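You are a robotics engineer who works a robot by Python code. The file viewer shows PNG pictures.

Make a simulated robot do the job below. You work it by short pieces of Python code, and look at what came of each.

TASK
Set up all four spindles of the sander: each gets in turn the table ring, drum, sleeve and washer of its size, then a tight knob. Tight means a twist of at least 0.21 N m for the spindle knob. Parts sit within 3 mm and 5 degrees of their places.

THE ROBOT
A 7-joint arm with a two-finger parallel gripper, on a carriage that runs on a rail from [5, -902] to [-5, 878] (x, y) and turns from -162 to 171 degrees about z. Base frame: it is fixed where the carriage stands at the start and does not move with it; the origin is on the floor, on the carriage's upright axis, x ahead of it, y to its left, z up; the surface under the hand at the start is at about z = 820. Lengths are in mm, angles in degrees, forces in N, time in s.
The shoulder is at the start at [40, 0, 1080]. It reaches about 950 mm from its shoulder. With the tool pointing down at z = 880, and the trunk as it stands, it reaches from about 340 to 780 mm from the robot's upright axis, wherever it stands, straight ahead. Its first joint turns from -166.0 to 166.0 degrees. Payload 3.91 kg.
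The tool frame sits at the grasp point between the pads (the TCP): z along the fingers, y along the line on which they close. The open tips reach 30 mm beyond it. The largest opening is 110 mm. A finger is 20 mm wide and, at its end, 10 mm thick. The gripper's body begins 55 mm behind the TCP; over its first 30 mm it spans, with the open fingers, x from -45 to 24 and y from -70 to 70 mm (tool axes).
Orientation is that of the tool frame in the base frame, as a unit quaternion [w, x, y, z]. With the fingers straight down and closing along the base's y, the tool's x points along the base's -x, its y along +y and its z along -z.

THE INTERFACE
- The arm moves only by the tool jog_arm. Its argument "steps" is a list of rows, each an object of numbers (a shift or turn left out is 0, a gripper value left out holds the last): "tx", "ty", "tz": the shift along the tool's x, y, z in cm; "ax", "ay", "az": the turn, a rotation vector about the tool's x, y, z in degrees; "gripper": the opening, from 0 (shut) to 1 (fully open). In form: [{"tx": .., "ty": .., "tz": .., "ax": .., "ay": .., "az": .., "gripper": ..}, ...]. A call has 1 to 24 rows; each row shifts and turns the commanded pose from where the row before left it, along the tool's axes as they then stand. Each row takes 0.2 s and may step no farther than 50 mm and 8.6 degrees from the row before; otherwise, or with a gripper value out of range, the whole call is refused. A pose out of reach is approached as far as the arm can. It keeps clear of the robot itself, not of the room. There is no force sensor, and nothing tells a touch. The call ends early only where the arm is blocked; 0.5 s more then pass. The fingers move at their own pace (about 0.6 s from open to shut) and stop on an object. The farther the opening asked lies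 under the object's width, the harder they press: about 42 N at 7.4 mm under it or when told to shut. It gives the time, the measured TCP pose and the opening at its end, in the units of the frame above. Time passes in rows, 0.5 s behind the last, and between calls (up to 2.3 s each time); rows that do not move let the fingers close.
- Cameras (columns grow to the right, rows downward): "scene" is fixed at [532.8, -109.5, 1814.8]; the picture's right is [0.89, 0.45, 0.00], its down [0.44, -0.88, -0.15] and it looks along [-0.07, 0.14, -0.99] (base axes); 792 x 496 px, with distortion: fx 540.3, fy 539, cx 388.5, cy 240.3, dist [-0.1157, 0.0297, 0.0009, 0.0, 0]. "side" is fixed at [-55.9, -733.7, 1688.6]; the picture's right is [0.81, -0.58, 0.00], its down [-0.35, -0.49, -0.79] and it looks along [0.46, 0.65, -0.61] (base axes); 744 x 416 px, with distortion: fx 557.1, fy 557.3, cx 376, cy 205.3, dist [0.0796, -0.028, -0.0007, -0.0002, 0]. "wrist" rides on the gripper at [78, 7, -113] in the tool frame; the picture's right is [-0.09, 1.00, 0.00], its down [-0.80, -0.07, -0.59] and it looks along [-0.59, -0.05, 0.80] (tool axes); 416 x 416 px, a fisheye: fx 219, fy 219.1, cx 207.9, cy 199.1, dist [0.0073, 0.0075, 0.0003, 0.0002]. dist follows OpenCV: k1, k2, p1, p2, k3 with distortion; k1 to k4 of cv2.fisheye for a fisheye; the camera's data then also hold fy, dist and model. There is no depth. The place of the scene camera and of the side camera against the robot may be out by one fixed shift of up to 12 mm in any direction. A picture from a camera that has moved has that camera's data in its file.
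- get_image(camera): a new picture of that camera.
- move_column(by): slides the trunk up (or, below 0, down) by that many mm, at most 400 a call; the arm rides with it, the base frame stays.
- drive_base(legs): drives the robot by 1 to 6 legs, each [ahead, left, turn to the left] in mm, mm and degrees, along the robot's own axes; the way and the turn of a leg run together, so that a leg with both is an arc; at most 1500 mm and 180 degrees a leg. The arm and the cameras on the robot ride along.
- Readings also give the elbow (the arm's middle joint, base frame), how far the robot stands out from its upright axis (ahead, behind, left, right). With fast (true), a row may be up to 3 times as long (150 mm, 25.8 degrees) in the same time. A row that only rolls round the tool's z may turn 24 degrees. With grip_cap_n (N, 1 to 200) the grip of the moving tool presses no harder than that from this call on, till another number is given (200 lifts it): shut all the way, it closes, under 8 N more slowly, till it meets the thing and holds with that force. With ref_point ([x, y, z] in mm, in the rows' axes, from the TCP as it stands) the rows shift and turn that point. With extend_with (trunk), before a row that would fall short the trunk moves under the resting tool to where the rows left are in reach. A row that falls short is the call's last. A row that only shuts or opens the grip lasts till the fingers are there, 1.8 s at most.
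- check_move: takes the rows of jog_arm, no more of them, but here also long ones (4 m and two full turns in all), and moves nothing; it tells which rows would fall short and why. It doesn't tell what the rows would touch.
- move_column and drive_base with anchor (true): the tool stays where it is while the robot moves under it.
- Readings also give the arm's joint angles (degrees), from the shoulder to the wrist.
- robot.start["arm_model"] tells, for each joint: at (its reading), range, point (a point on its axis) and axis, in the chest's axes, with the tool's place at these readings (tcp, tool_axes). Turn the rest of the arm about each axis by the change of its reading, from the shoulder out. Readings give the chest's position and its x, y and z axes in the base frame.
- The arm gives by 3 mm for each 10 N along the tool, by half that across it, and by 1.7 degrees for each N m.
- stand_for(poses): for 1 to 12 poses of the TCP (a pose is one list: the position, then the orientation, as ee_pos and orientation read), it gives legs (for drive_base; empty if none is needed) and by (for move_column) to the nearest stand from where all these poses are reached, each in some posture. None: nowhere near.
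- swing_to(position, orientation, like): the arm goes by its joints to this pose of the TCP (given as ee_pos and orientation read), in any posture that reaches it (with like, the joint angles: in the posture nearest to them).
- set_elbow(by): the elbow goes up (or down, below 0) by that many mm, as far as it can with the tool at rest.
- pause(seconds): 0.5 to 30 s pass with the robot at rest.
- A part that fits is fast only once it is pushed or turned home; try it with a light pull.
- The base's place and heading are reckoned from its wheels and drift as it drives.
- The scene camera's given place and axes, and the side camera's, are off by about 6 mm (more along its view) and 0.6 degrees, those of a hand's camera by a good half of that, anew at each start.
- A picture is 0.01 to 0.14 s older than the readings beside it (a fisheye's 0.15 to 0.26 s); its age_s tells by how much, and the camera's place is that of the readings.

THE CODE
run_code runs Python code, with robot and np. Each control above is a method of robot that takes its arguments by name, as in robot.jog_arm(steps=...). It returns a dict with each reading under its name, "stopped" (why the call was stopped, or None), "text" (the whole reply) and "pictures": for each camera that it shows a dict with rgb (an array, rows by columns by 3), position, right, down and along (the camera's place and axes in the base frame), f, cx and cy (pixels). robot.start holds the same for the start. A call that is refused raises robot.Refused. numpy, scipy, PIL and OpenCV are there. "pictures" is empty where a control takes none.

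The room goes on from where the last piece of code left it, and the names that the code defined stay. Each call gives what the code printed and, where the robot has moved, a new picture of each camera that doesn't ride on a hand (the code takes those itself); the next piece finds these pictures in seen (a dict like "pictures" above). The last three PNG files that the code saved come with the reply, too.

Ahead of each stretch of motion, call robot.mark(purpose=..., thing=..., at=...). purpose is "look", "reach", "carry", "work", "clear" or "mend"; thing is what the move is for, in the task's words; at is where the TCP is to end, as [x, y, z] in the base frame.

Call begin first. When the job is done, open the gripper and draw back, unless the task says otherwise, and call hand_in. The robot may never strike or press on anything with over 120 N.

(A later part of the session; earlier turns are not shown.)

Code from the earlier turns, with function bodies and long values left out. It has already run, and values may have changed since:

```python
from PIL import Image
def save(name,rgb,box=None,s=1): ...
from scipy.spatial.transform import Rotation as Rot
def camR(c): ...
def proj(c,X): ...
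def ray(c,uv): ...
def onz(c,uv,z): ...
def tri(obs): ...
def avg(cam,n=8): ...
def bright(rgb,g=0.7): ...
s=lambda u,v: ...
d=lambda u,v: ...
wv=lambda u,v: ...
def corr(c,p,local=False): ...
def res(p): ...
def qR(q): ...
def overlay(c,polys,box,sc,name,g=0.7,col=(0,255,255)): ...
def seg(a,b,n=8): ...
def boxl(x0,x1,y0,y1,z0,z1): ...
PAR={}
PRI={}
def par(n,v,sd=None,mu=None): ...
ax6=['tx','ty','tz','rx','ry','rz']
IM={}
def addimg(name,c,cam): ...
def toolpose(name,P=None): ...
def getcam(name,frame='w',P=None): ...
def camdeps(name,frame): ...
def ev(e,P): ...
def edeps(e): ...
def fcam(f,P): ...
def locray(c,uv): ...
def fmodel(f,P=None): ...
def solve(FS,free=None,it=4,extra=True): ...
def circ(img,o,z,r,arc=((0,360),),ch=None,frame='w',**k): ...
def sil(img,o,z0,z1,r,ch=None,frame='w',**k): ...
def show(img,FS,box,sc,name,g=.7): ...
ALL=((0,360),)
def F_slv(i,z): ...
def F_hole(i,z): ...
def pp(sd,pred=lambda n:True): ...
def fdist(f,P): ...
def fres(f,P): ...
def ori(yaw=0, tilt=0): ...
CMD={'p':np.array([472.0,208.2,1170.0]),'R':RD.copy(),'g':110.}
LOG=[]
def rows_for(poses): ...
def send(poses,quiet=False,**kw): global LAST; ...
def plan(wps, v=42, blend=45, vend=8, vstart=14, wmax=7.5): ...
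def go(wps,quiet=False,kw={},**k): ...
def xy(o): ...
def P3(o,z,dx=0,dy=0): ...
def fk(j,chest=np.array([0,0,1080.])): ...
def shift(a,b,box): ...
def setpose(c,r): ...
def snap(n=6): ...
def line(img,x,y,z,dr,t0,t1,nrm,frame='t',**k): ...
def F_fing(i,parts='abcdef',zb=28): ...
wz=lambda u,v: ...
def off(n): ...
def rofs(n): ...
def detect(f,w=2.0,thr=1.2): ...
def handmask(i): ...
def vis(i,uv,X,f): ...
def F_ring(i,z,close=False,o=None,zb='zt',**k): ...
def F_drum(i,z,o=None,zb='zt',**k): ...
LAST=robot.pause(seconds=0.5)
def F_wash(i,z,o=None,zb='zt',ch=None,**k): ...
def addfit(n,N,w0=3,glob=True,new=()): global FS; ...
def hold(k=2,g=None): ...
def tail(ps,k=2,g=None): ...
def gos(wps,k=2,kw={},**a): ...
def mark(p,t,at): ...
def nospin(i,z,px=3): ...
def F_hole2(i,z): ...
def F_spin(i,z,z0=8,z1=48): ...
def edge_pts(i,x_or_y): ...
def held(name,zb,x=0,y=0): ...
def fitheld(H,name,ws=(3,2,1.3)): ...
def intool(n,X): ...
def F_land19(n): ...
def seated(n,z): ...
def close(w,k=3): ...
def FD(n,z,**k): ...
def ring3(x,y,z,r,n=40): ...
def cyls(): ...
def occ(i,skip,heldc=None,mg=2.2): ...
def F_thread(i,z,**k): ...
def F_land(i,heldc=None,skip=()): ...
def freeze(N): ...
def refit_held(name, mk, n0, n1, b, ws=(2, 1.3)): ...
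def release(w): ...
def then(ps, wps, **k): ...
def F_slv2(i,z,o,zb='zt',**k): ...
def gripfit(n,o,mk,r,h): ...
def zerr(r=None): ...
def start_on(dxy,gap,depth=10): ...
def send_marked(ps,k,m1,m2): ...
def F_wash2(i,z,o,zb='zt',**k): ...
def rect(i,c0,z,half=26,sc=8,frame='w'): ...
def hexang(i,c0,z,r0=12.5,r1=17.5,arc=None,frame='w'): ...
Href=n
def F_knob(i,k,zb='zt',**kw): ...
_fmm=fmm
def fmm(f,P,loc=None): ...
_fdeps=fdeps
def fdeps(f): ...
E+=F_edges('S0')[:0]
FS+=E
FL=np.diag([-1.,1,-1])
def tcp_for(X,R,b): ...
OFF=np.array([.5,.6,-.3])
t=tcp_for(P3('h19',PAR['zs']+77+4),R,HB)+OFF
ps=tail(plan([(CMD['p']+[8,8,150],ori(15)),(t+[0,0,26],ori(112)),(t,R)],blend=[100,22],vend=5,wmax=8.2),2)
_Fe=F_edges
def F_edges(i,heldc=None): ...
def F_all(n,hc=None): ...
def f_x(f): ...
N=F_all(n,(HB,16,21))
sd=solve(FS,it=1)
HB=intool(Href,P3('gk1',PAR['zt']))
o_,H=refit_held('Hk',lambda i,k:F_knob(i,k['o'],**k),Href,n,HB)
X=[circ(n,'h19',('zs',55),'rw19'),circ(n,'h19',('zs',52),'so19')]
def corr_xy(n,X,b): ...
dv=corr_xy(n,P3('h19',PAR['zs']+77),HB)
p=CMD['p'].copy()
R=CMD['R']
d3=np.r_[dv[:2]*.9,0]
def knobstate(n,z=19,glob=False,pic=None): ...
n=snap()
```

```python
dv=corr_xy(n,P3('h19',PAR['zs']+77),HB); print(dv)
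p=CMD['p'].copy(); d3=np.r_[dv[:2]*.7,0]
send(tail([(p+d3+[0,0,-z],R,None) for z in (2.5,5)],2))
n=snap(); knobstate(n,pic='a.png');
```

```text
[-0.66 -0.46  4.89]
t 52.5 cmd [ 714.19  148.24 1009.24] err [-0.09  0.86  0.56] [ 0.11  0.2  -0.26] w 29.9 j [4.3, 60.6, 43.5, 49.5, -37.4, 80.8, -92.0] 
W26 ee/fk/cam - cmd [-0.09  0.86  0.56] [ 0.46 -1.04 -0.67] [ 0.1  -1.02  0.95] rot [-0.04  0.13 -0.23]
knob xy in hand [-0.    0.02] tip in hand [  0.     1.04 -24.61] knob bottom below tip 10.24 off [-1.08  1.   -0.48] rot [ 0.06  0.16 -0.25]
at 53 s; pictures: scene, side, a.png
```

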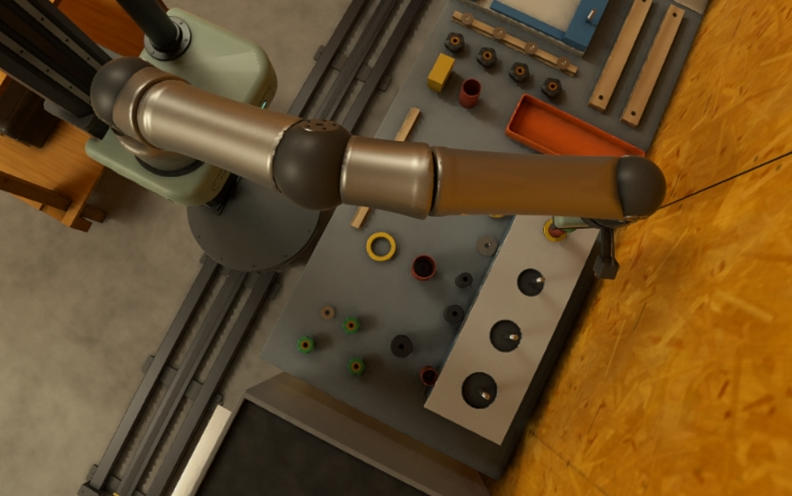

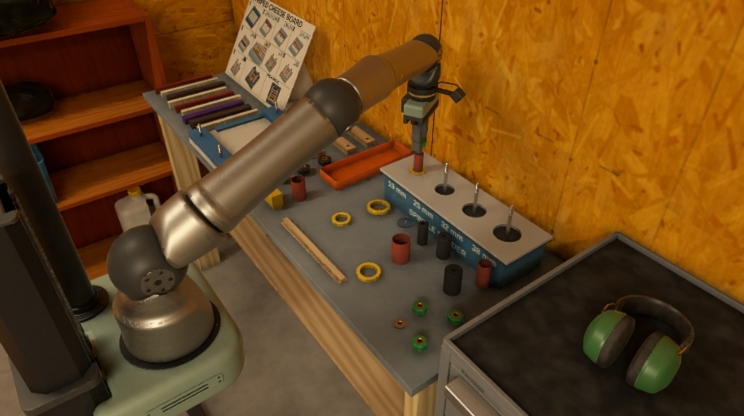

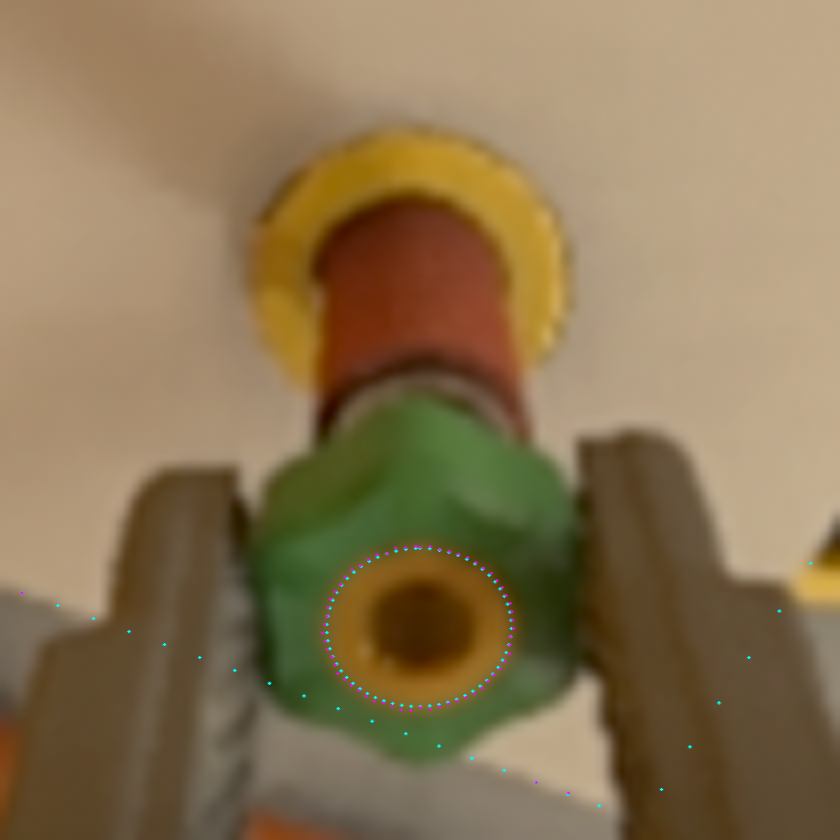

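```python
dv=corr_xy(n,P3('h19',PAR['zs']+77),HB); print(dv)
p=CMD['p'].copy(); d3=np.r_[dv[:2]*.6,0]
send(tail([(p+d3+[0,0,-z],R,None) for z in (2.5,5)],2))
n=snap(); knobstate(n,pic='a.png');
```

```text
[-0.74 -0.55 10.24]
t 53.4 cmd [ 713.75  147.92 1004.24] err [ 0.05 -0.62  1.86] [ 0.16  0.04 -0.26] w 29.9 j [4.4, 60.6, 43.4, 50.1, -37.4, 80.2, -91.8] 
W27 ee/fk/cam - cmd [ 0.05 -0.62  1.86] [ 0.41 -0.21  1.01] [ 0.22 -1.77  3.48] rot [ 0.02 -0.   -0.24]
knob xy in hand [0.05 0.06] tip in hand [ -0.12   0.29 -21.53] knob bottom below tip 13.32 off [-0.78  0.93 -2.4 ] rot [ 0.06  0.09 -0.24]
at 53 s; pictures: scene, side, a.png
```

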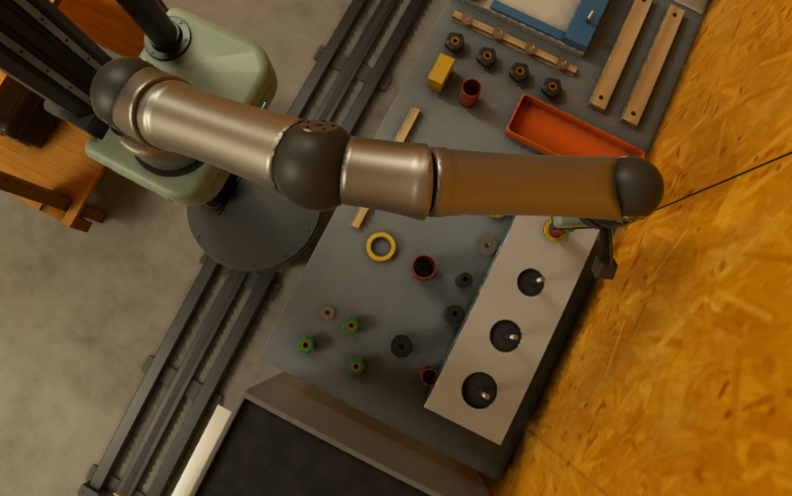

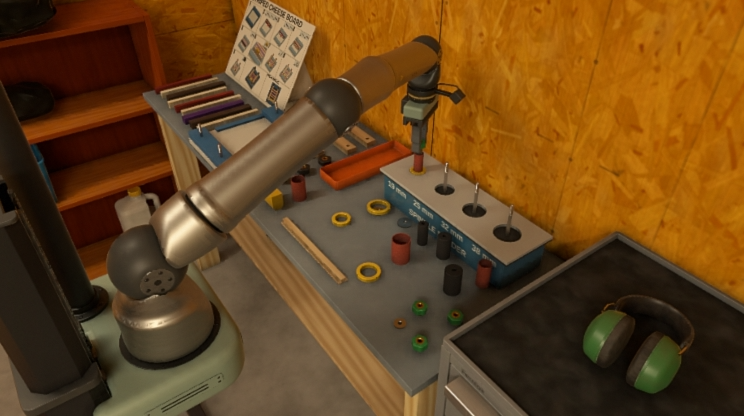

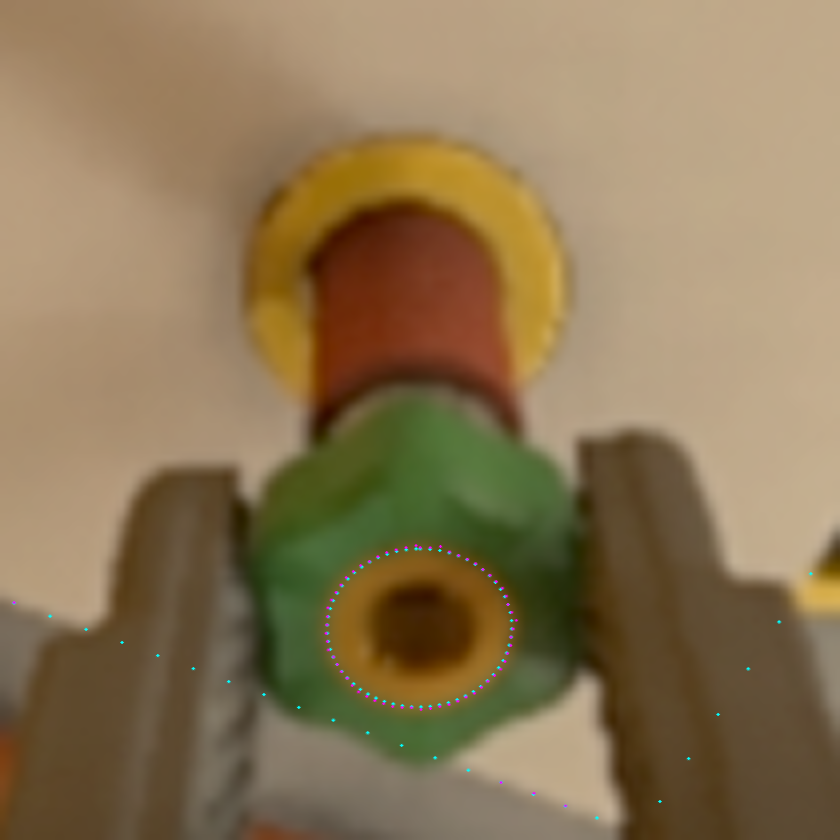

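```python
YAW=120.
def turn_rows(y0,y1,p0,p1,step=20,g=None,ease=True):
    A=abs(y1-y0); k=max(1,int(np.ceil(A/step)))
    w=np.ones(k+(1 if ease and k>2 else 0))
    if ease and k>2: w[0]=w[-1]=.5
    u=np.cumsum(w)/w.sum()
    return [(p0+(p1-p0)*s_,ori(y0+(y1-y0)*s_),g) for s_ in u]
mark('work','spindle knob',CMD['p']-[0,0,8])
p=CMD['p'].copy(); p1=np.r_[xy('h19')+[.2,.6],p[2]-1.5]
ps=tail(turn_rows(120,-120,p,p1),2)
try: send(ps)
except robot.Refused as e:
    print('refused:',e); send(ps,fast=True)
YAW=-120.
n=snap(); knobstate(n,glob=True,pic='a.png'); save('b.png',bright(IM[n]['rgb']),(0,0,416,260),3)
```

```text
t 56.5 cmd [ 714.5   147.36 1002.74] err [-0.6  -1.06  2.76] [-0.06  0.1  -0.35] w 29.9 j [-11.4, 55.1, 2.3, 49.8, -2.0, 75.3, 133.3] 
W28 ee/fk/cam - cmd [-0.6  -1.06  2.76] [-0.21  0.26  1.89] [-1.34 -0.28  3.42] rot [-0.03  0.08 -0.16]
knob xy in hand [0.02 0.01] tip in hand [ -0.69  -0.95 -20.32] knob bottom below tip 14.53 off [-0.12  1.54 -2.8 ] rot [-0.11  0.21  0.36]
at 57 s; pictures: scene, side, a.png, b.png
```

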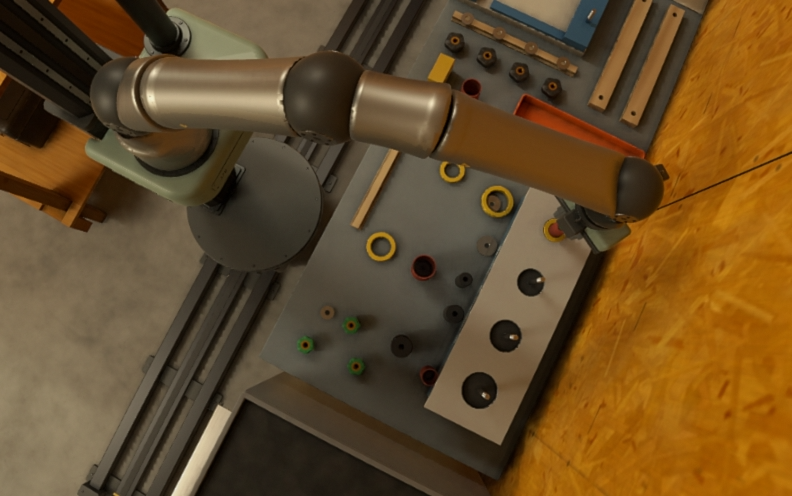

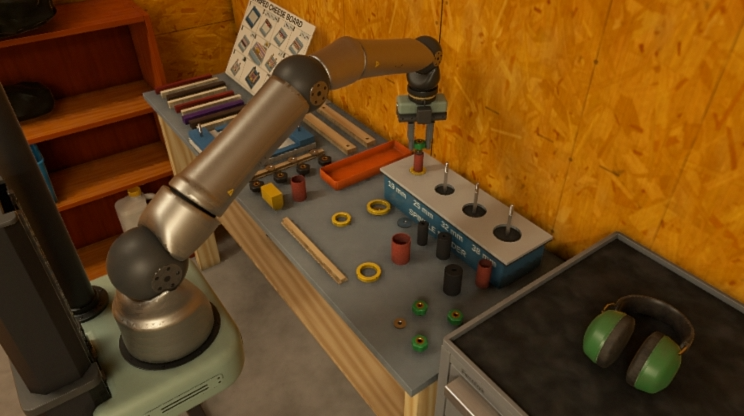

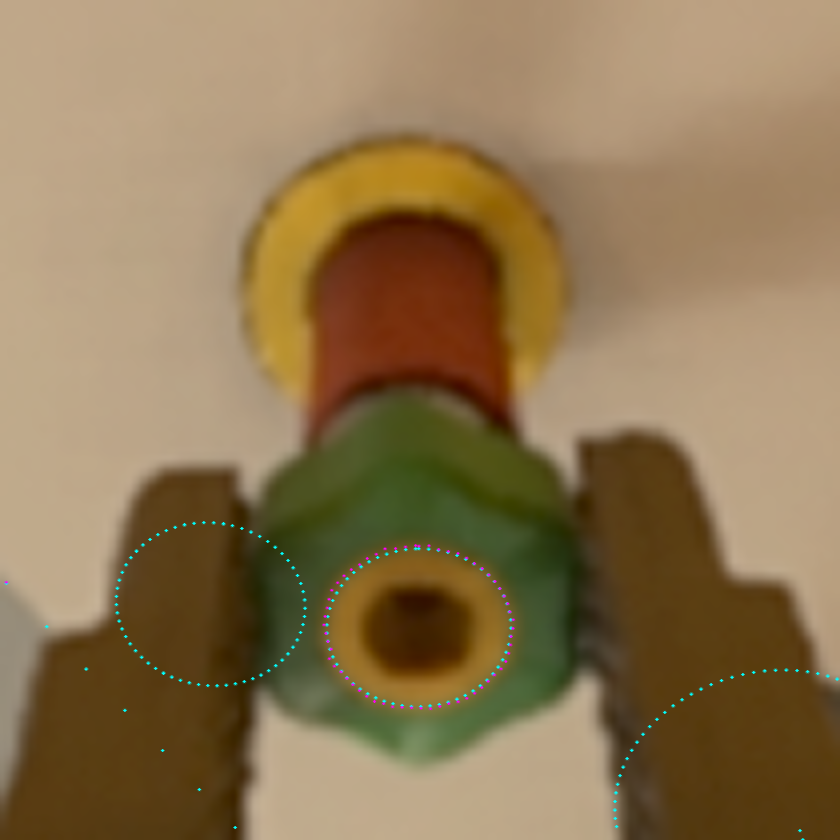

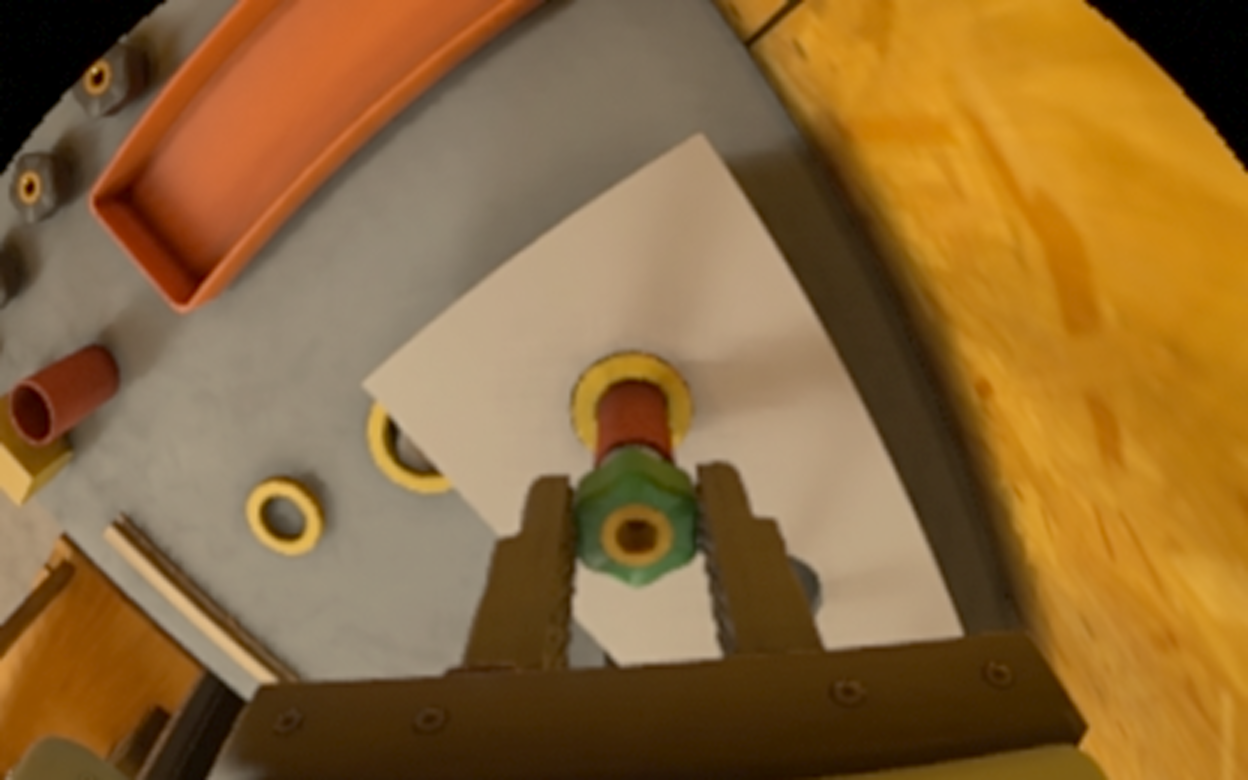

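```python
for k,a in enumerate(ax6): PRI['W28.'+a]=(0,1. if k<3 else (.12 if k<5 else .8))
solve(FS,it=1)
addimg('D1',avg('side'),'side');addimg('S1',avg('scene'),'scene')
c=getcam('D1'); x,y=xy('h19'); zs=PAR['zs']
L=[ring3(x,y,zs+53,11.6),ring3(x,y,zs+56,9.5),ring3(x,y,zs+62.5,8),ring3(x,y,zs+84,8)]
a=overlay(c,L,np.array((400,130,440,180)),16,None); b=overlay(c,[],np.array((400,130,440,180)),16,None)
Image.fromarray(np.hstack([a,b])).save('a.png')
# camera body in the start pictures
p,Rr=toolpose('W0'); c0=getcam('D0')
for uv in ((143,258),(160,240),(200,208),(212,338),(268,282)):
    u=np.array([240+(uv[0]+.5)/7-.5,(uv[1]+.5)/7-.5]); r_=Rr.T@ray(c0,[u])[0]; o=Rr.T@(c0['position']-p)
    print(uv,[ (o+r_*(yy-o[1])/r_[1]).round(0) for yy in(-8,22)])
print(intool('W28',P3('h19',PAR['zs']+77)))
```

```text
(143, 258) [array([ 107.,   -8., -138.]), array([  94.,   22., -126.])]
(160, 240) [array([ 102.,   -8., -141.]), array([  89.,   22., -129.])]
(200, 208) [array([  90.,   -8., -147.]), array([  76.,   22., -135.])]
(212, 338) [array([  91.,   -8., -113.]), array([  77.,   22., -100.])]
(268, 282) [array([  73.,   -8., -124.]), array([  58.,   22., -111.])]
[ -0.42  -0.39 -20.19]
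at 57 s; pictures: a.png
```

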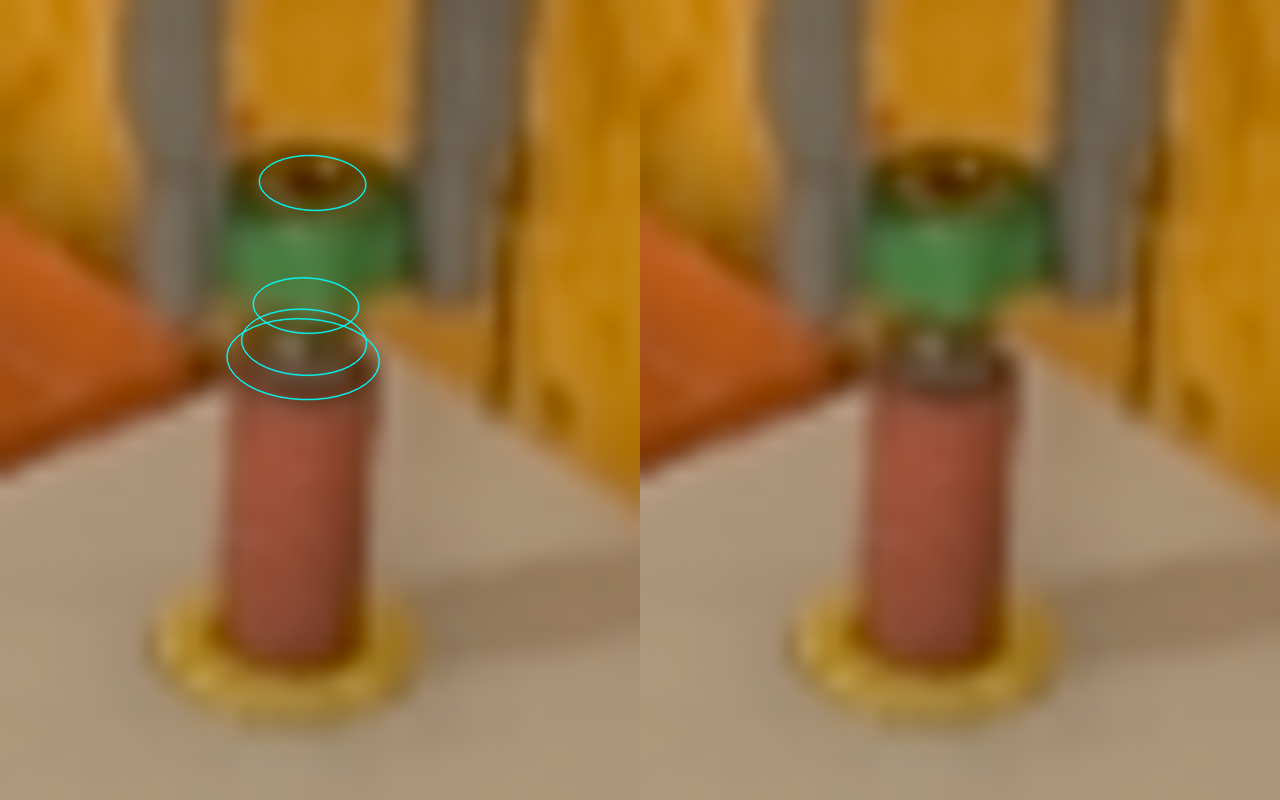

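```python
def knobz(n,z=19,glob=False,pic=None):
    p,R=toolpose(n); N=F_all(n,(np.array([0,0,-35.]),16,21))
    PRI[n+'.rz']=(0,.6)
    addfit(n,N,3,glob=glob)
    par('K.x',PAR[f'h{z}.x'],.25);par('K.y',PAR[f'h{z}.y'],.25);par('K.z',toolpose(n)[0][2]-35,3)
    H=F_knob(n,'K',zb='K.z')
    for w_ in (3.5,1.5):
        for f in H: detect(f,w_)
        solve(H,lambda k:k[:2]=='K.',extra=False)
    p,R=toolpose(n); kz=PAR['K.z']-PAR['zs']
    print(f'{n}: tool z-zs {p[2]-PAR["zs"]:.2f}  knob bottom-zs {kz:.2f}  axis in hand',intool(n,P3(f'h{z}',PAR['zs']+77))[:2],'off',off(n),'rot',rofs(n),'w',IM[n]['w'],'hex',np.round(hexang(n,xy('K'),PAR['K.z']+18.5)[0],1))
    if pic: show(n,N+H,(160,100,265,205),8,pic)
    return kz
AX=xy('h19')+[.2,.8]
zk=PAR['zs']+62.4          # knob bottom
p=CMD['p'].copy(); pa=np.r_[AX,zk+35-1.0]
ps=turn_rows(-120,-150,p,pa,15); ps=tail(ps,1); ps=tail(ps,1,44.)
pb=np.r_[AX,zk+35-.6]
ps+=turn_rows(-150,150,pa,pb,23.5); ps=tail(ps,1); ps=tail(ps,1,0.)
print(len(ps))
send(ps,grip_cap_n=14)
n=snap(); knobz(n,pic='a.png')
send(tail(turn_rows(150,-150,pb,pb-[0,0,1.5],23.5),2))
n=snap(); knobz(n,pic='b.png')
```

```text
20
t 62.0 cmd [ 714.27  147.61 1005.04] err [-0.77 -0.61 -0.54] [ 0.19 -0.17  0.2 ] w 30.2 j [6.4, 62.2, 49.0, 50.5, -42.4, 81.1, -120.4] 
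W29 ee/fk/cam - cmd [-0.77 -0.61 -0.54] [ 0.48 -1.24 -1.69] [ 0.92 -1.81  0.19] rot [ 0.14 -0.23  0.18]
W29: tool z-zs 96.57  knob bottom-zs 63.14  axis in hand [1.48 0.38] off [-1.22  1.27  0.23] rot [ 0.19 -0.16  0.13] w 30.2 hex 29.6
t 65.3 cmd [ 714.27  147.61 1003.54] err [ 0.03 -0.21  1.06] [ 0.25 -0.05 -0.2 ] w 30.2 j [-13.2, 55.2, -2.4, 50.1, 2.3, 74.8, 161.4] 
W30 ee/fk/cam - cmd [ 0.03 -0.21  1.06] [ 0.54 -0.83 -2.17] [ 0.32 -0.2   0.46] rot [ 0.29  0.   -0.17]
W30: tool z-zs 95.38  knob bottom-zs 62.01  axis in hand [1.36 0.14] off [-0.94  0.11 -0.08] rot [0.35 0.09 0.18] w 30.2 hex 27.0
at 65 s; pictures: scene, side, a.png, b.png
```

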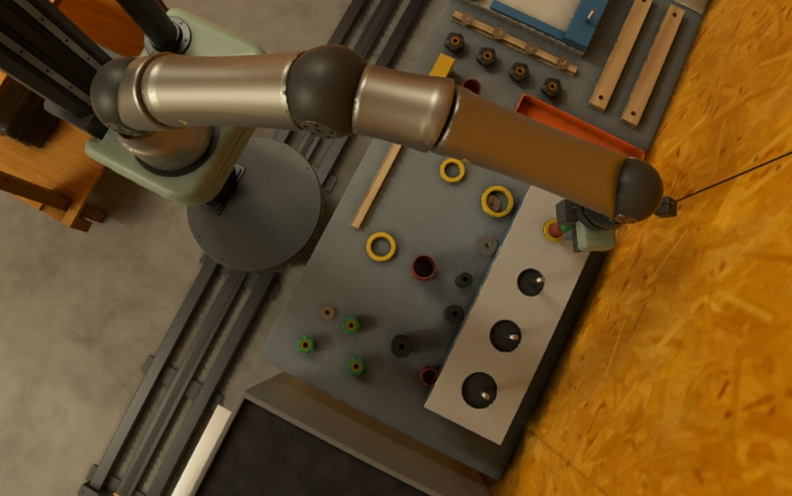

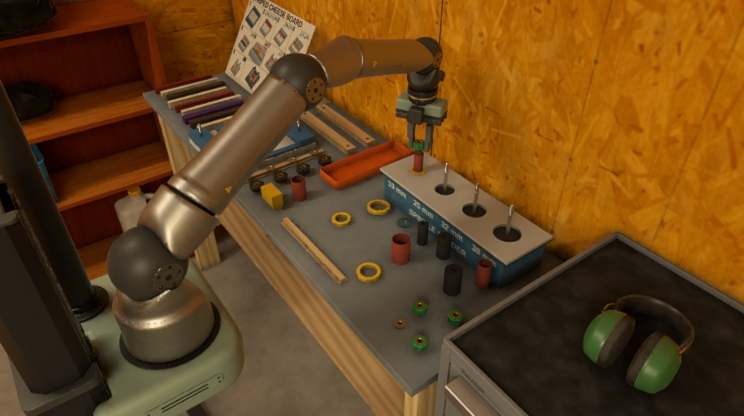

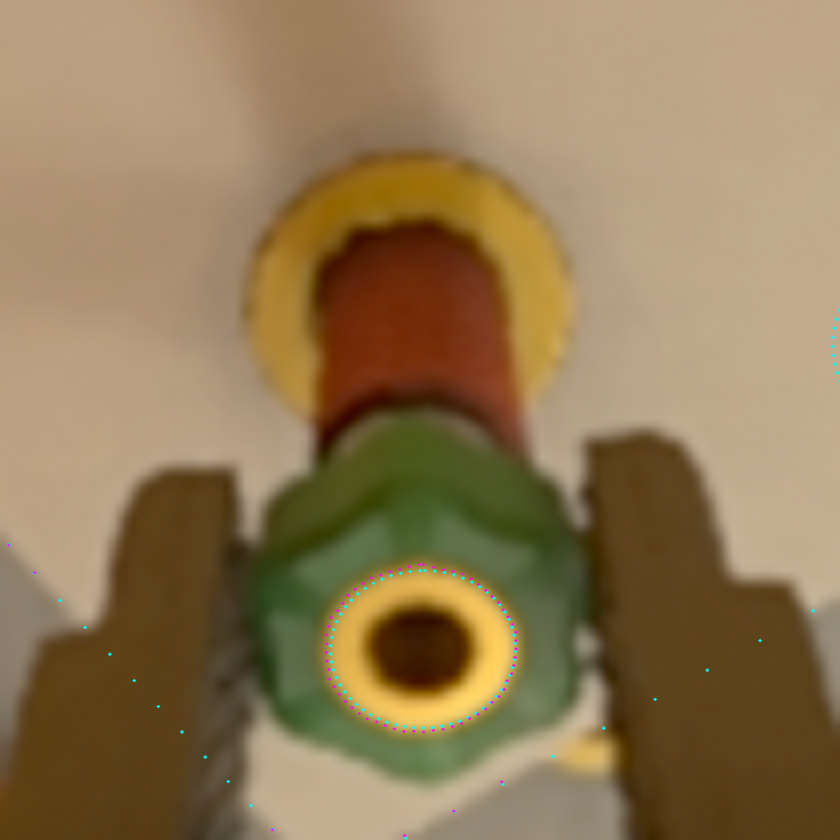

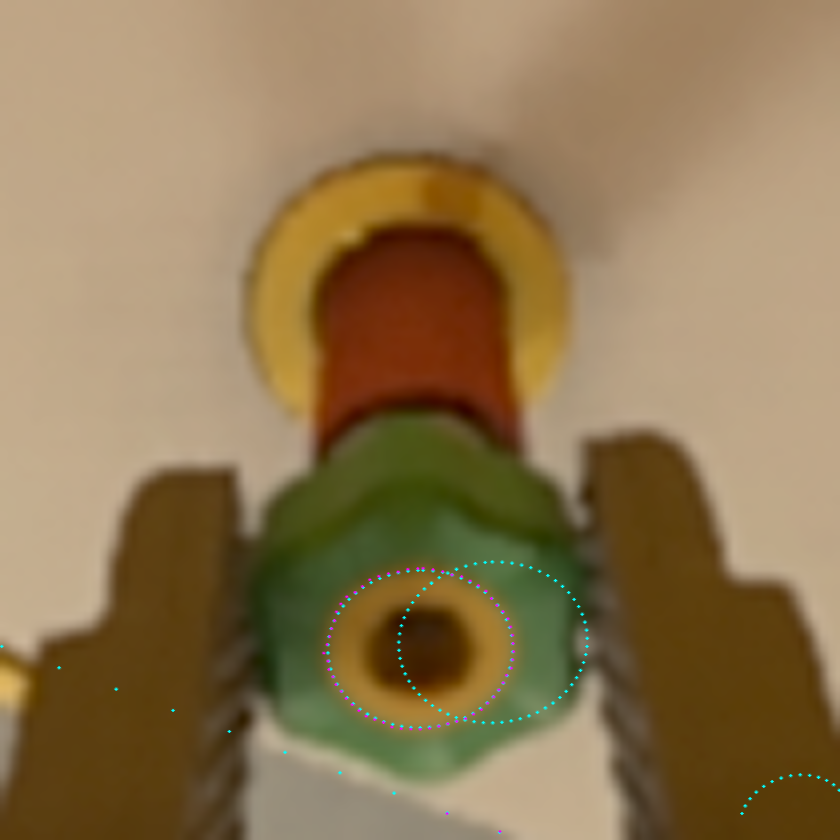

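```python
knobz('W28')
def yawlag(r=None):
    r=r or LAST
    a=np.degrees(Rot.from_matrix(qR(r['orientation'])@CMD['R'].T).as_rotvec())[2]
    b=np.degrees(Rot.from_matrix(fk(r['joint angles'])[1]@CMD['R'].T).as_rotvec())[2]
    return round(a,2),round(b,2)
def rewind(z,y0,y1,kz,o=(-1.0,1.2)):
    p=CMD['p'].copy(); pb=np.r_[xy(f'h{z}')+o,PAR['zs']+kz+35]
    ps=hold(1,44.)+turn_rows(y0,y1,p,pb,23.5); ps=tail(ps,1); ps=tail(ps,1,0.)
    return ps
def stroke(ps,z,y0,y1,dz,o=(-.3,.5),k=2):
    p=ps[-1][0] if ps else CMD['p'].copy()
    return tail(ps+turn_rows(y0,y1,p,np.r_[xy(f'h{z}')+o,p[2]-dz],23.5),k)
kz=61.8; TOT=570
for i in range(3):
    send(rewind(19,-150,150,kz-.3),quiet=True); n0=snap(); a=knobz(n0)
    send(stroke([],19,150,-150,1.2),quiet=True); n=snap(); b=knobz(n,pic='b.png'); TOT+=300
    print('total',TOT,'lag',yawlag(),'dz',toolpose(n)[0][2]-toolpose(n0)[0][2]); kz=b
    if np.mean(yawlag())>.25 or LAST['gripper_width']>30.6: break
```

```text
W28: tool z-zs 97.13  knob bottom-zs 62.95  axis in hand [-0.37 -0.42] off [ 0.19  1.07 -2.63] rot [-0.02  0.16  0.65] w 29.9 hex -2.8
W31 ee/fk/cam - cmd [ 0.03 -0.31  0.46] [ 0.52  0.5  -1.19] [-0.74 -0.7   1.49] rot [-0.34  0.15  0.02]
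W31: tool z-zs 97.45  knob bottom-zs 62.17  axis in hand [-0.27  0.44] off [-1.07  0.58 -0.95] rot [-0.27  0.22 -0.05] w 30.2 hex 29.0
W32 ee/fk/cam - cmd [-0.87 -0.71  0.36] [ 0.32 -1.09 -0.77] [-0.66  0.18  0.45] rot [ 0.01  0.16 -0.25]
W32: tool z-zs 95.88  knob bottom-zs 60.36  axis in hand [-0.03  0.21] off [-0.19  0.37 -0.58] rot [0.11 0.05 0.32] w 30.2 hex 29.2
total 870 lag (np.float64(-0.2), np.float64(-0.32)) dz -1.5705370005922532
W33 ee/fk/cam - cmd [ 0.03 -0.41  0.4 ] [ 0.74 -0.94 -1.01] [ 0.55 -1.82  1.63] rot [-0.03 -0.08 -0.06]
W33: tool z-zs 96.00  knob bottom-zs 61.38  axis in hand [0.16 0.34] off [-1.31  0.98 -0.95] rot [-0.03  0.03 -0.09] w 30.2 hex 28.7
W34 ee/fk/cam - cmd [-0.67 -1.01 -0.1 ] [ 0.24 -0.39  0.28] [ 0.2  -0.68  2.04] rot [ 0.14 -0.12 -0.39]
W34: tool z-zs 94.81  knob bottom-zs 59.86  axis in hand [0.18 0.08] off [-0.39  0.42 -0.95] rot [ 0.24 -0.1  -0.12] w 30.2 hex 28.3
total 1170 lag (np.float64(-0.45), np.float64(-0.35)) dz -1.1958830884337885
W35 ee/fk/cam - cmd [ 0.83 -0.61  1.3 ] [ 0.42 -0.49  1.42] [ 0.34 -0.55  2.77] rot [ 0.1  -0.1   0.11]
W35: tool z-zs 96.77  knob bottom-zs 60.36  axis in hand [-0.08  0.38] off [-1.11  0.89 -2.21] rot [ 0.18 -0.04  0.13] w 30.3 hex 29.2
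W36 ee/fk/cam - cmd [0.83 0.29 2.3 ] [ 0.7  -0.16 -0.39] [1.09 0.15 1.98] rot [0.21 0.07 0.18]
W36: tool z-zs 94.91  knob bottom-zs 58.74  axis in hand [1.19 0.2 ] off [-1.27 -0.19 -1.55] rot [0.24 0.11 0.14] w 29.6 hex -12.4
total 1470 lag (np.float64(0.16), np.float64(0.17)) dz -1.8652639133296134
at 91 s; pictures: scene, side, b.png
```

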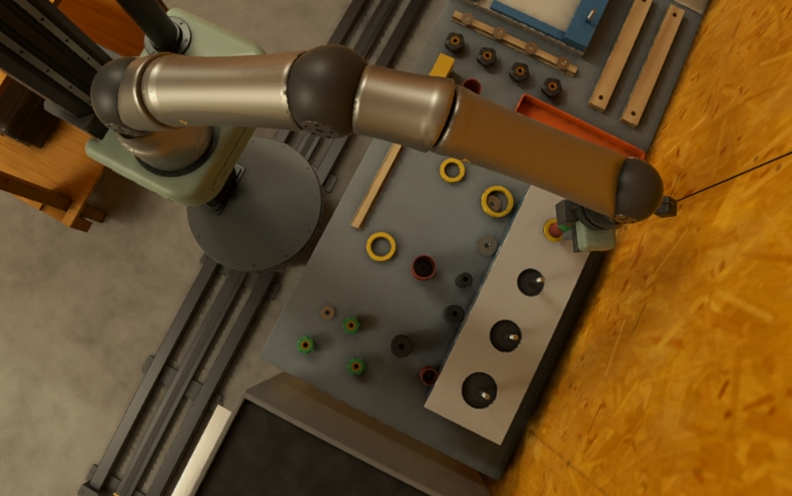

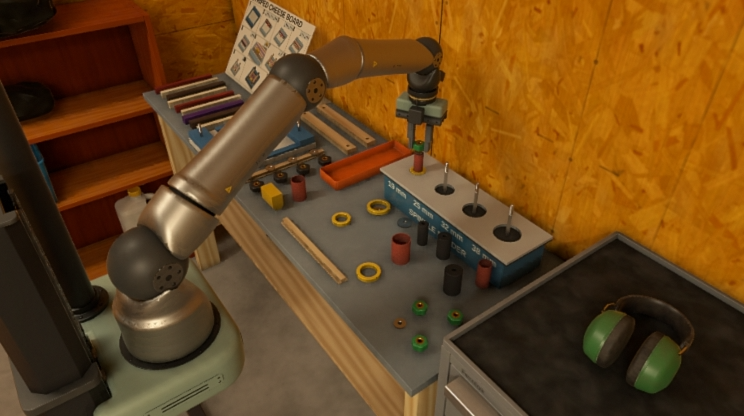

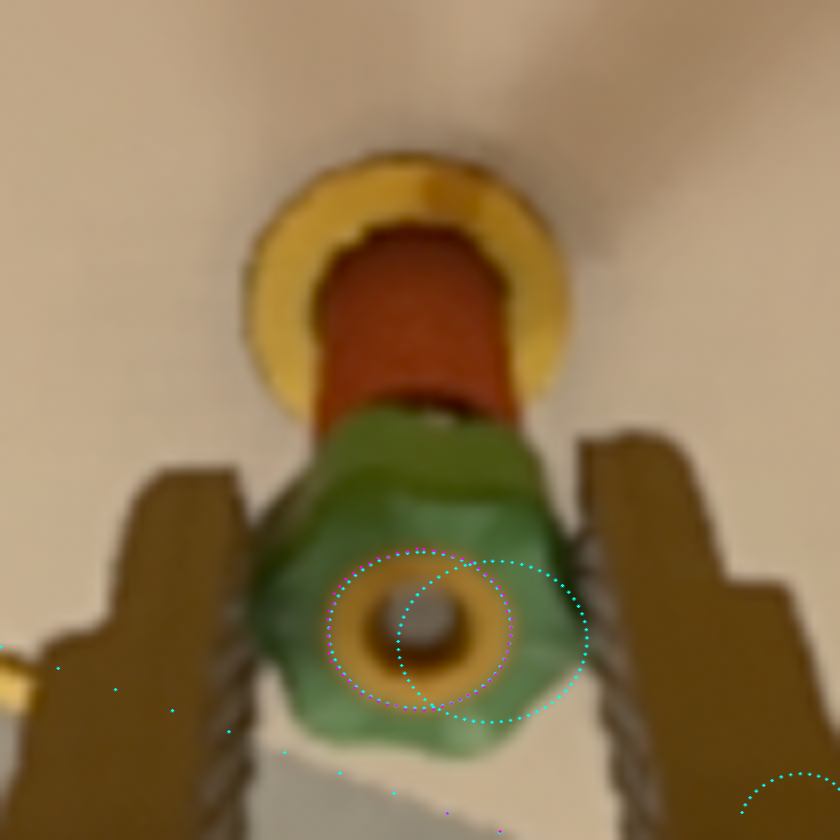

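```python
addimg('D2',avg('side',12),'side')
c=getcam('D2'); x,y=xy('h19'); zs=PAR['zs']
L=[ring3(x,y,zs+53,11.6),ring3(x,y,zs+58.5,8),ring3(x,y,zs+80,8)]
a=overlay(c,L,np.array((404,134,434,180)),14,None); b=overlay(c,[],np.array((404,134,434,180)),14,None); a1=overlay(getcam('D1'),[],np.array((404,134,434,180)),14,None)
Image.fromarray(np.hstack([a,b,a1])).save('a.png')
ims=[]
for i in ('W17','W20','W22','W24'):
    L=[ring3(x,y,zs+53,11.6),ring3(x,y,zs+56,9.5) if i in('W22','W24') else ring3(x,y,zs+53,9.5),ring3(x,y,zs+77,2.8)]
    ims.append(np.vstack([overlay(getcam(i),L,np.array((190,130,235,212)),7,None),overlay(getcam(i),[],np.array((190,130,235,212)),7,None)]))
Image.fromarray(np.hstack(ims)).save('b.png')
for l in LOG[-8:]: print(l[2]['t'],l[2]['orientation'],l[2]['joint angles'],l[2]['gripper_width'])
```

```text
62.0 [-0.002, 0.966, -0.257, 0.001] [6.4, 62.2, 49.0, 50.5, -42.4, 81.1, -120.4] 30.2
65.3 [-0.002, 0.966, 0.257, 0.001] [-13.2, 55.2, -2.4, 50.1, 2.3, 74.8, 161.4] 30.2
70.3 [0.003, 0.966, -0.259, -0.001] [5.8, 62.2, 48.6, 50.0, -42.3, 81.8, -120.3] 30.2
73.6 [0.0, 0.966, 0.257, -0.001] [-13.4, 55.1, -2.8, 50.0, 2.4, 75.2, 161.5] 30.2
78.6 [-0.001, 0.966, -0.259, 0.0] [6.3, 62.2, 49.1, 50.5, -42.6, 81.4, -120.0] 30.2
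81.9 [-0.001, 0.967, 0.255, 0.001] [-13.7, 54.9, -3.4, 50.6, 3.0, 74.5, 161.3] 30.2
87.0 [-0.001, 0.966, -0.258, 0.001] [6.6, 62.3, 49.8, 50.7, -43.0, 81.4, -120.0] 30.3
90.5 [-0.002, 0.965, 0.26, 0.0] [-13.3, 55.2, -2.5, 50.0, 2.3, 75.0, 161.1] 29.6
at 91 s; pictures: a.png, b.png
```

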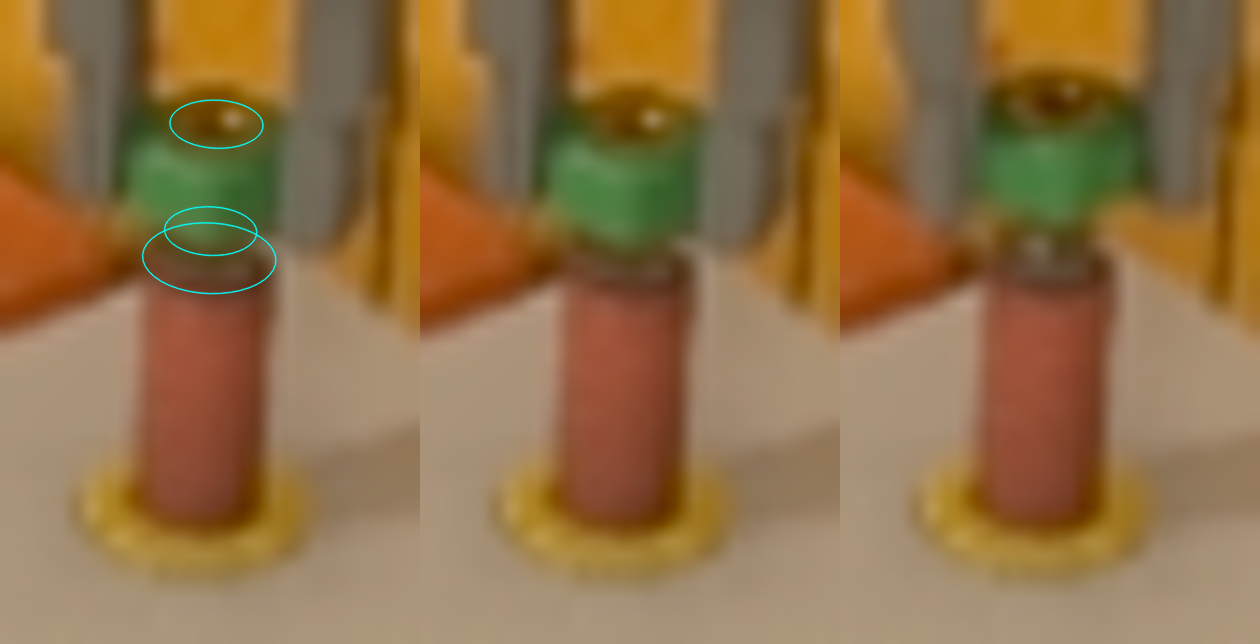

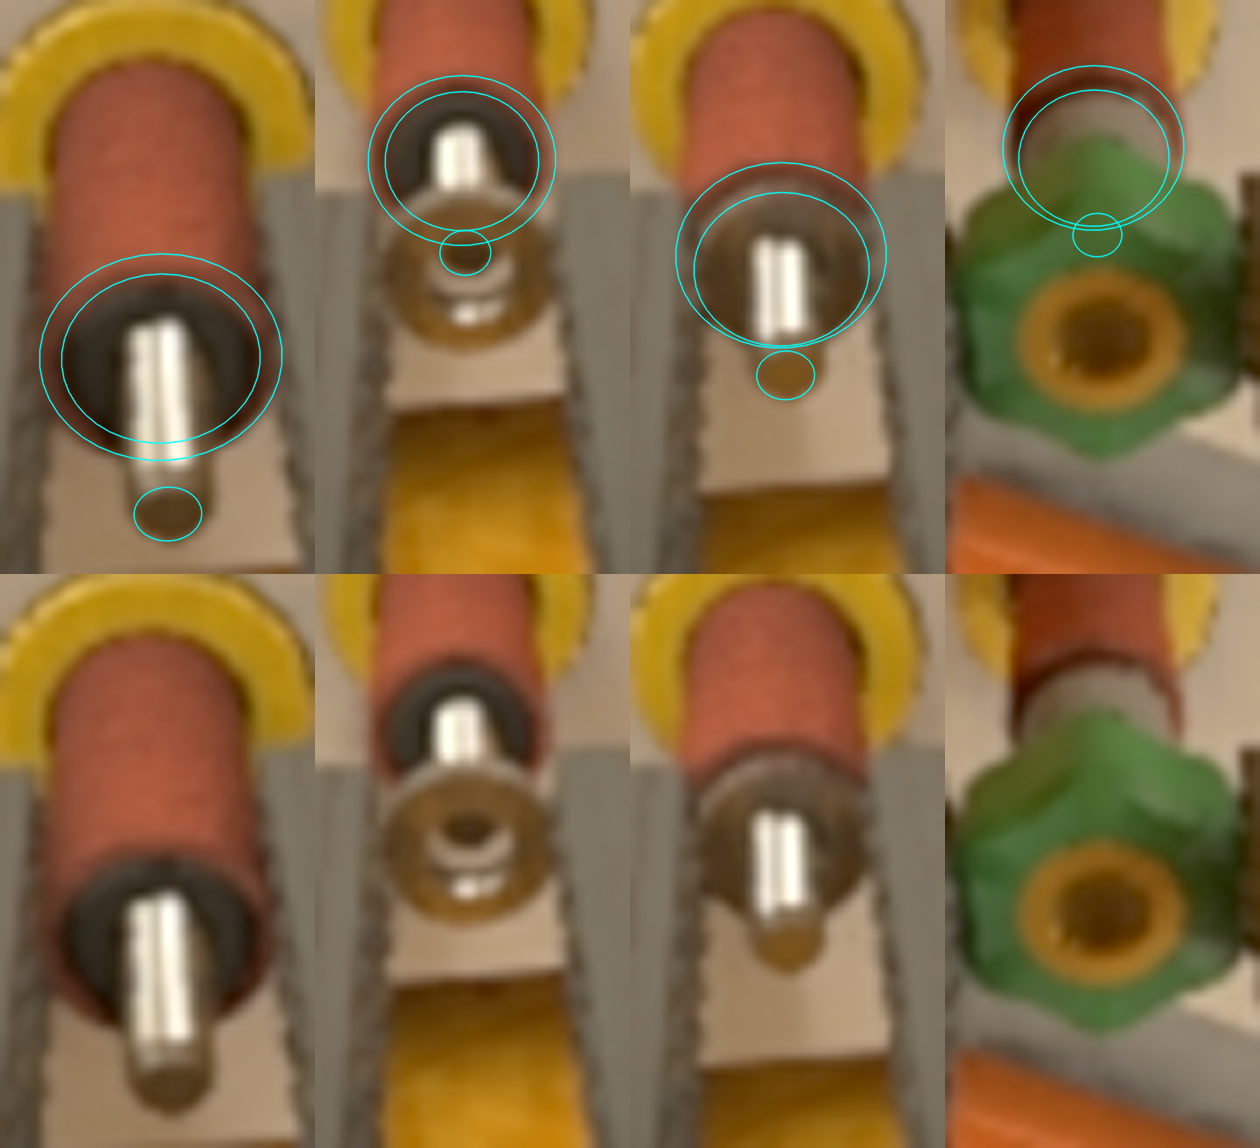

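```python
print(LAST['text'])
def knobrect(n,z): return rect(n,xy(f'h{z}'),PAR['zs']+58.7+19,half=22,sc=8)
p=CMD['p'].copy()
ps=hold(1,0.)+tail([(p,ori(-154),None),(p,ori(-158),None),(p,ori(-162),None)],2)
print(robot.check_move(steps=rows_for(ps))['text'])
n0=n
send(ps,grip_cap_n=21)
n=snap(); knobz(n,pic='b.png'); print('lag',yawlag())
Image.fromarray(np.hstack([knobrect(i,19) for i in ('W34',n0,n)])).save('a.png')
```

```text
t: 90.5
ee_pos: [714.6, 147.6, 1003.9]
orientation: [-0.002, 0.965, 0.26, 0.0]
gripper_width: 29.6
joint angles: [-13.3, 55.2, -2.5, 50.0, 2.3, 75.0, 161.1]
elbow: [365.0, 73.7, 1268.5]
joints allow a turn about the tool's z of: [10.0, -350.0]
trunk travel left (down, up): [-525.0, 65.0]
robot x, y, heading: [-4.1, 1.2, -0.1]
stands out: [812.0, 209.0, 1088.0, 1113.0]
chest position: [0.1, -0.2, 1079.1]
chest axes: [[1.0, 0.0, 0.0001], [0.0, 1.0, 0.0], [-0.0001, 0.0, 1.0]]
every row is in reach
t 91.8 cmd [ 713.77  147.31 1001.6 ] err [1.03 0.19 2.3 ] [0.11 0.02 0.53] w 29.1 j [-14.3, 55.3, -4.8, 49.9, 4.3, 75.0, 171.8] 
W37 ee/fk/cam - cmd [1.03 0.19 2.3 ] [ 1.12  0.59 -0.37] [-0.24 -0.23  2.08] rot [ 0.13 -0.01  0.6 ]
W37: tool z-zs 95.03  knob bottom-zs 59.02  axis in hand [1.26 0.2 ] off [-1.43 -0.02 -1.67] rot [ 0.27 -0.02  0.81] w 29.1 hex -22.3
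lag (np.float64(0.53), np.float64(0.65))
at 92 s; pictures: scene, side, b.png, a.png
```

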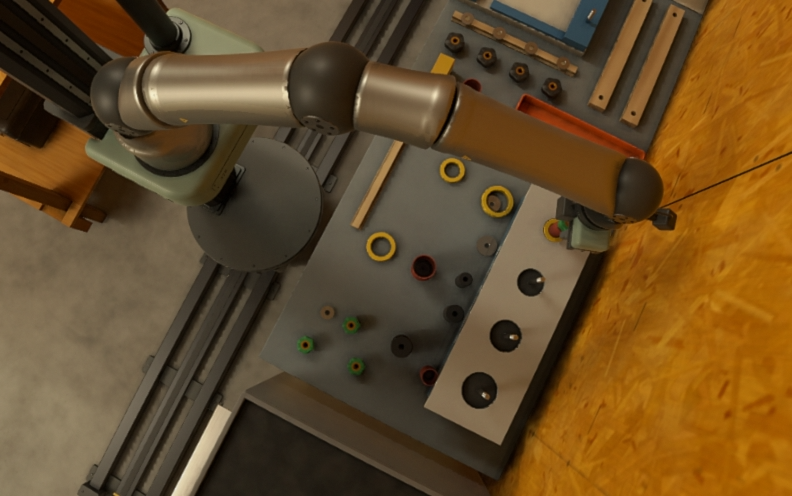

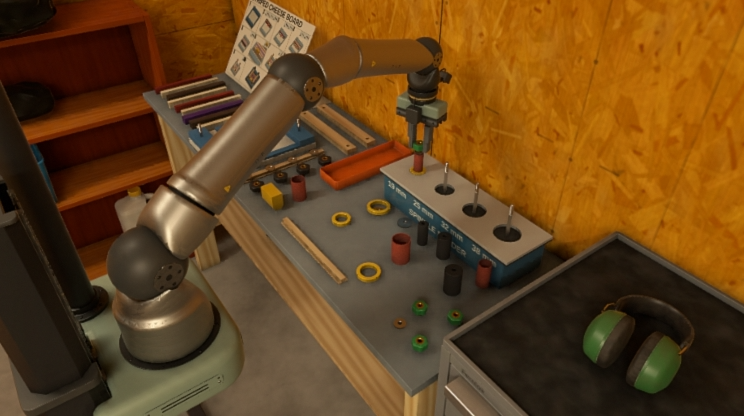

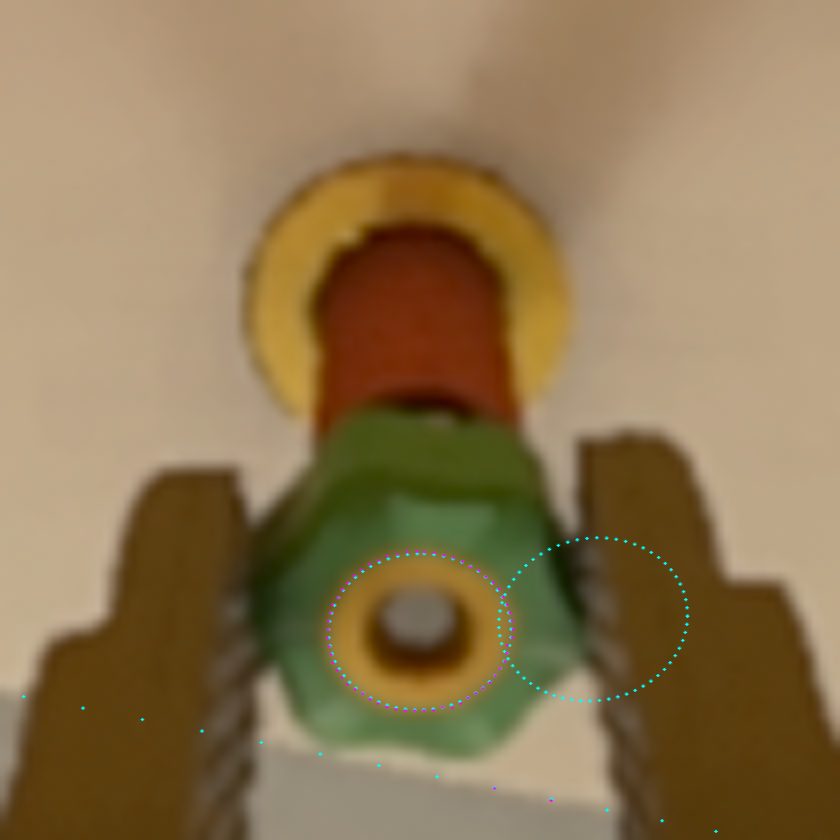

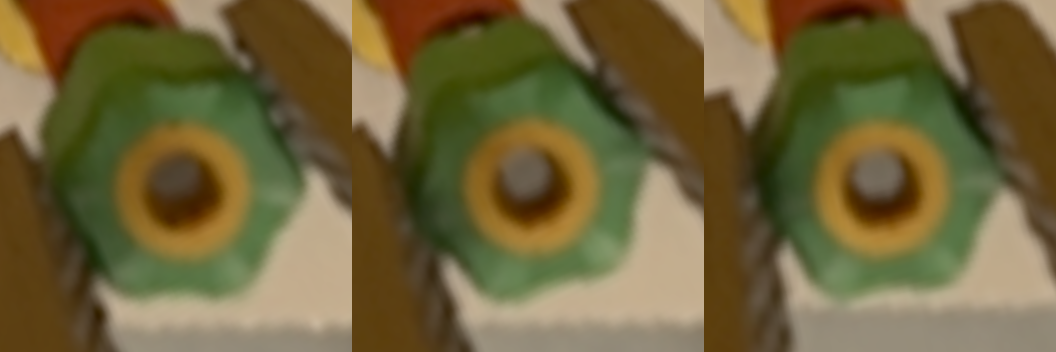

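```python
p=CMD['p'].copy(); pb=np.r_[xy('h19')+[-.4,.9],PAR['zs']+58.8+35]
ps=hold(1,44.)+turn_rows(-162,-22,p,pb,23.5); ps=tail(ps,1); ps=tail(ps,1,0.); ps=tail(ps,1)
send(ps,grip_cap_n=21)
n0=snap(); knobz(n0,pic='b.png'); print('lag',yawlag())
send(tail([(pb,ori(-22-a),None) for a in (5,10,15,20)],2))
n=snap(); knobz(n,pic='c.png'); print('lag',yawlag())
Image.fromarray(np.hstack([knobrect(i,19) for i in ('W37',n0,n)])).save('a.png')
```

```text
t 95.2 cmd [ 713.67  147.71 1002.04] err [ 0.83 -0.51  1.96] [ 0.18 -0.27  0.1 ] w 30.2 j [-3.8, 56.1, 20.3, 50.6, -17.3, 75.5, 42.0] 
W38 ee/fk/cam - cmd [ 0.83 -0.51  1.96] [ 0.71 -1.3  -1.18] [-1.02 -0.93  1.73] rot [ 0.14 -0.17 -0.  ]
W38: tool z-zs 95.28  knob bottom-zs 59.45  axis in hand [-0.09 -0.38] off [-0.59  0.62 -1.48] rot [ 0.12 -0.11 -0.02] w 30.2 hex -23.2
lag (np.float64(0.1), np.float64(-0.13))
t 97.1 cmd [ 713.67  147.71 1002.04] err [ 0.73 -0.51  1.66] [ 0.02 -0.26  0.27] w 29.5 j [-5.5, 55.5, 16.3, 50.7, -14.0, 75.1, 60.2] 
W39 ee/fk/cam - cmd [ 0.73 -0.51  1.66] [ 0.39 -0.75  0.17] [-0.09  0.29  1.45] rot [ 0.03 -0.22  0.31]
W39: tool z-zs 95.26  knob bottom-zs 59.21  axis in hand [ 0.1  -0.33] off [-0.5   0.6  -1.46] rot [ 0.04 -0.13  0.47] w 29.5 hex -20.1
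lag (np.float64(0.27), np.float64(0.32))
at 97 s; pictures: scene, side, b.png, c.png, a.png
```

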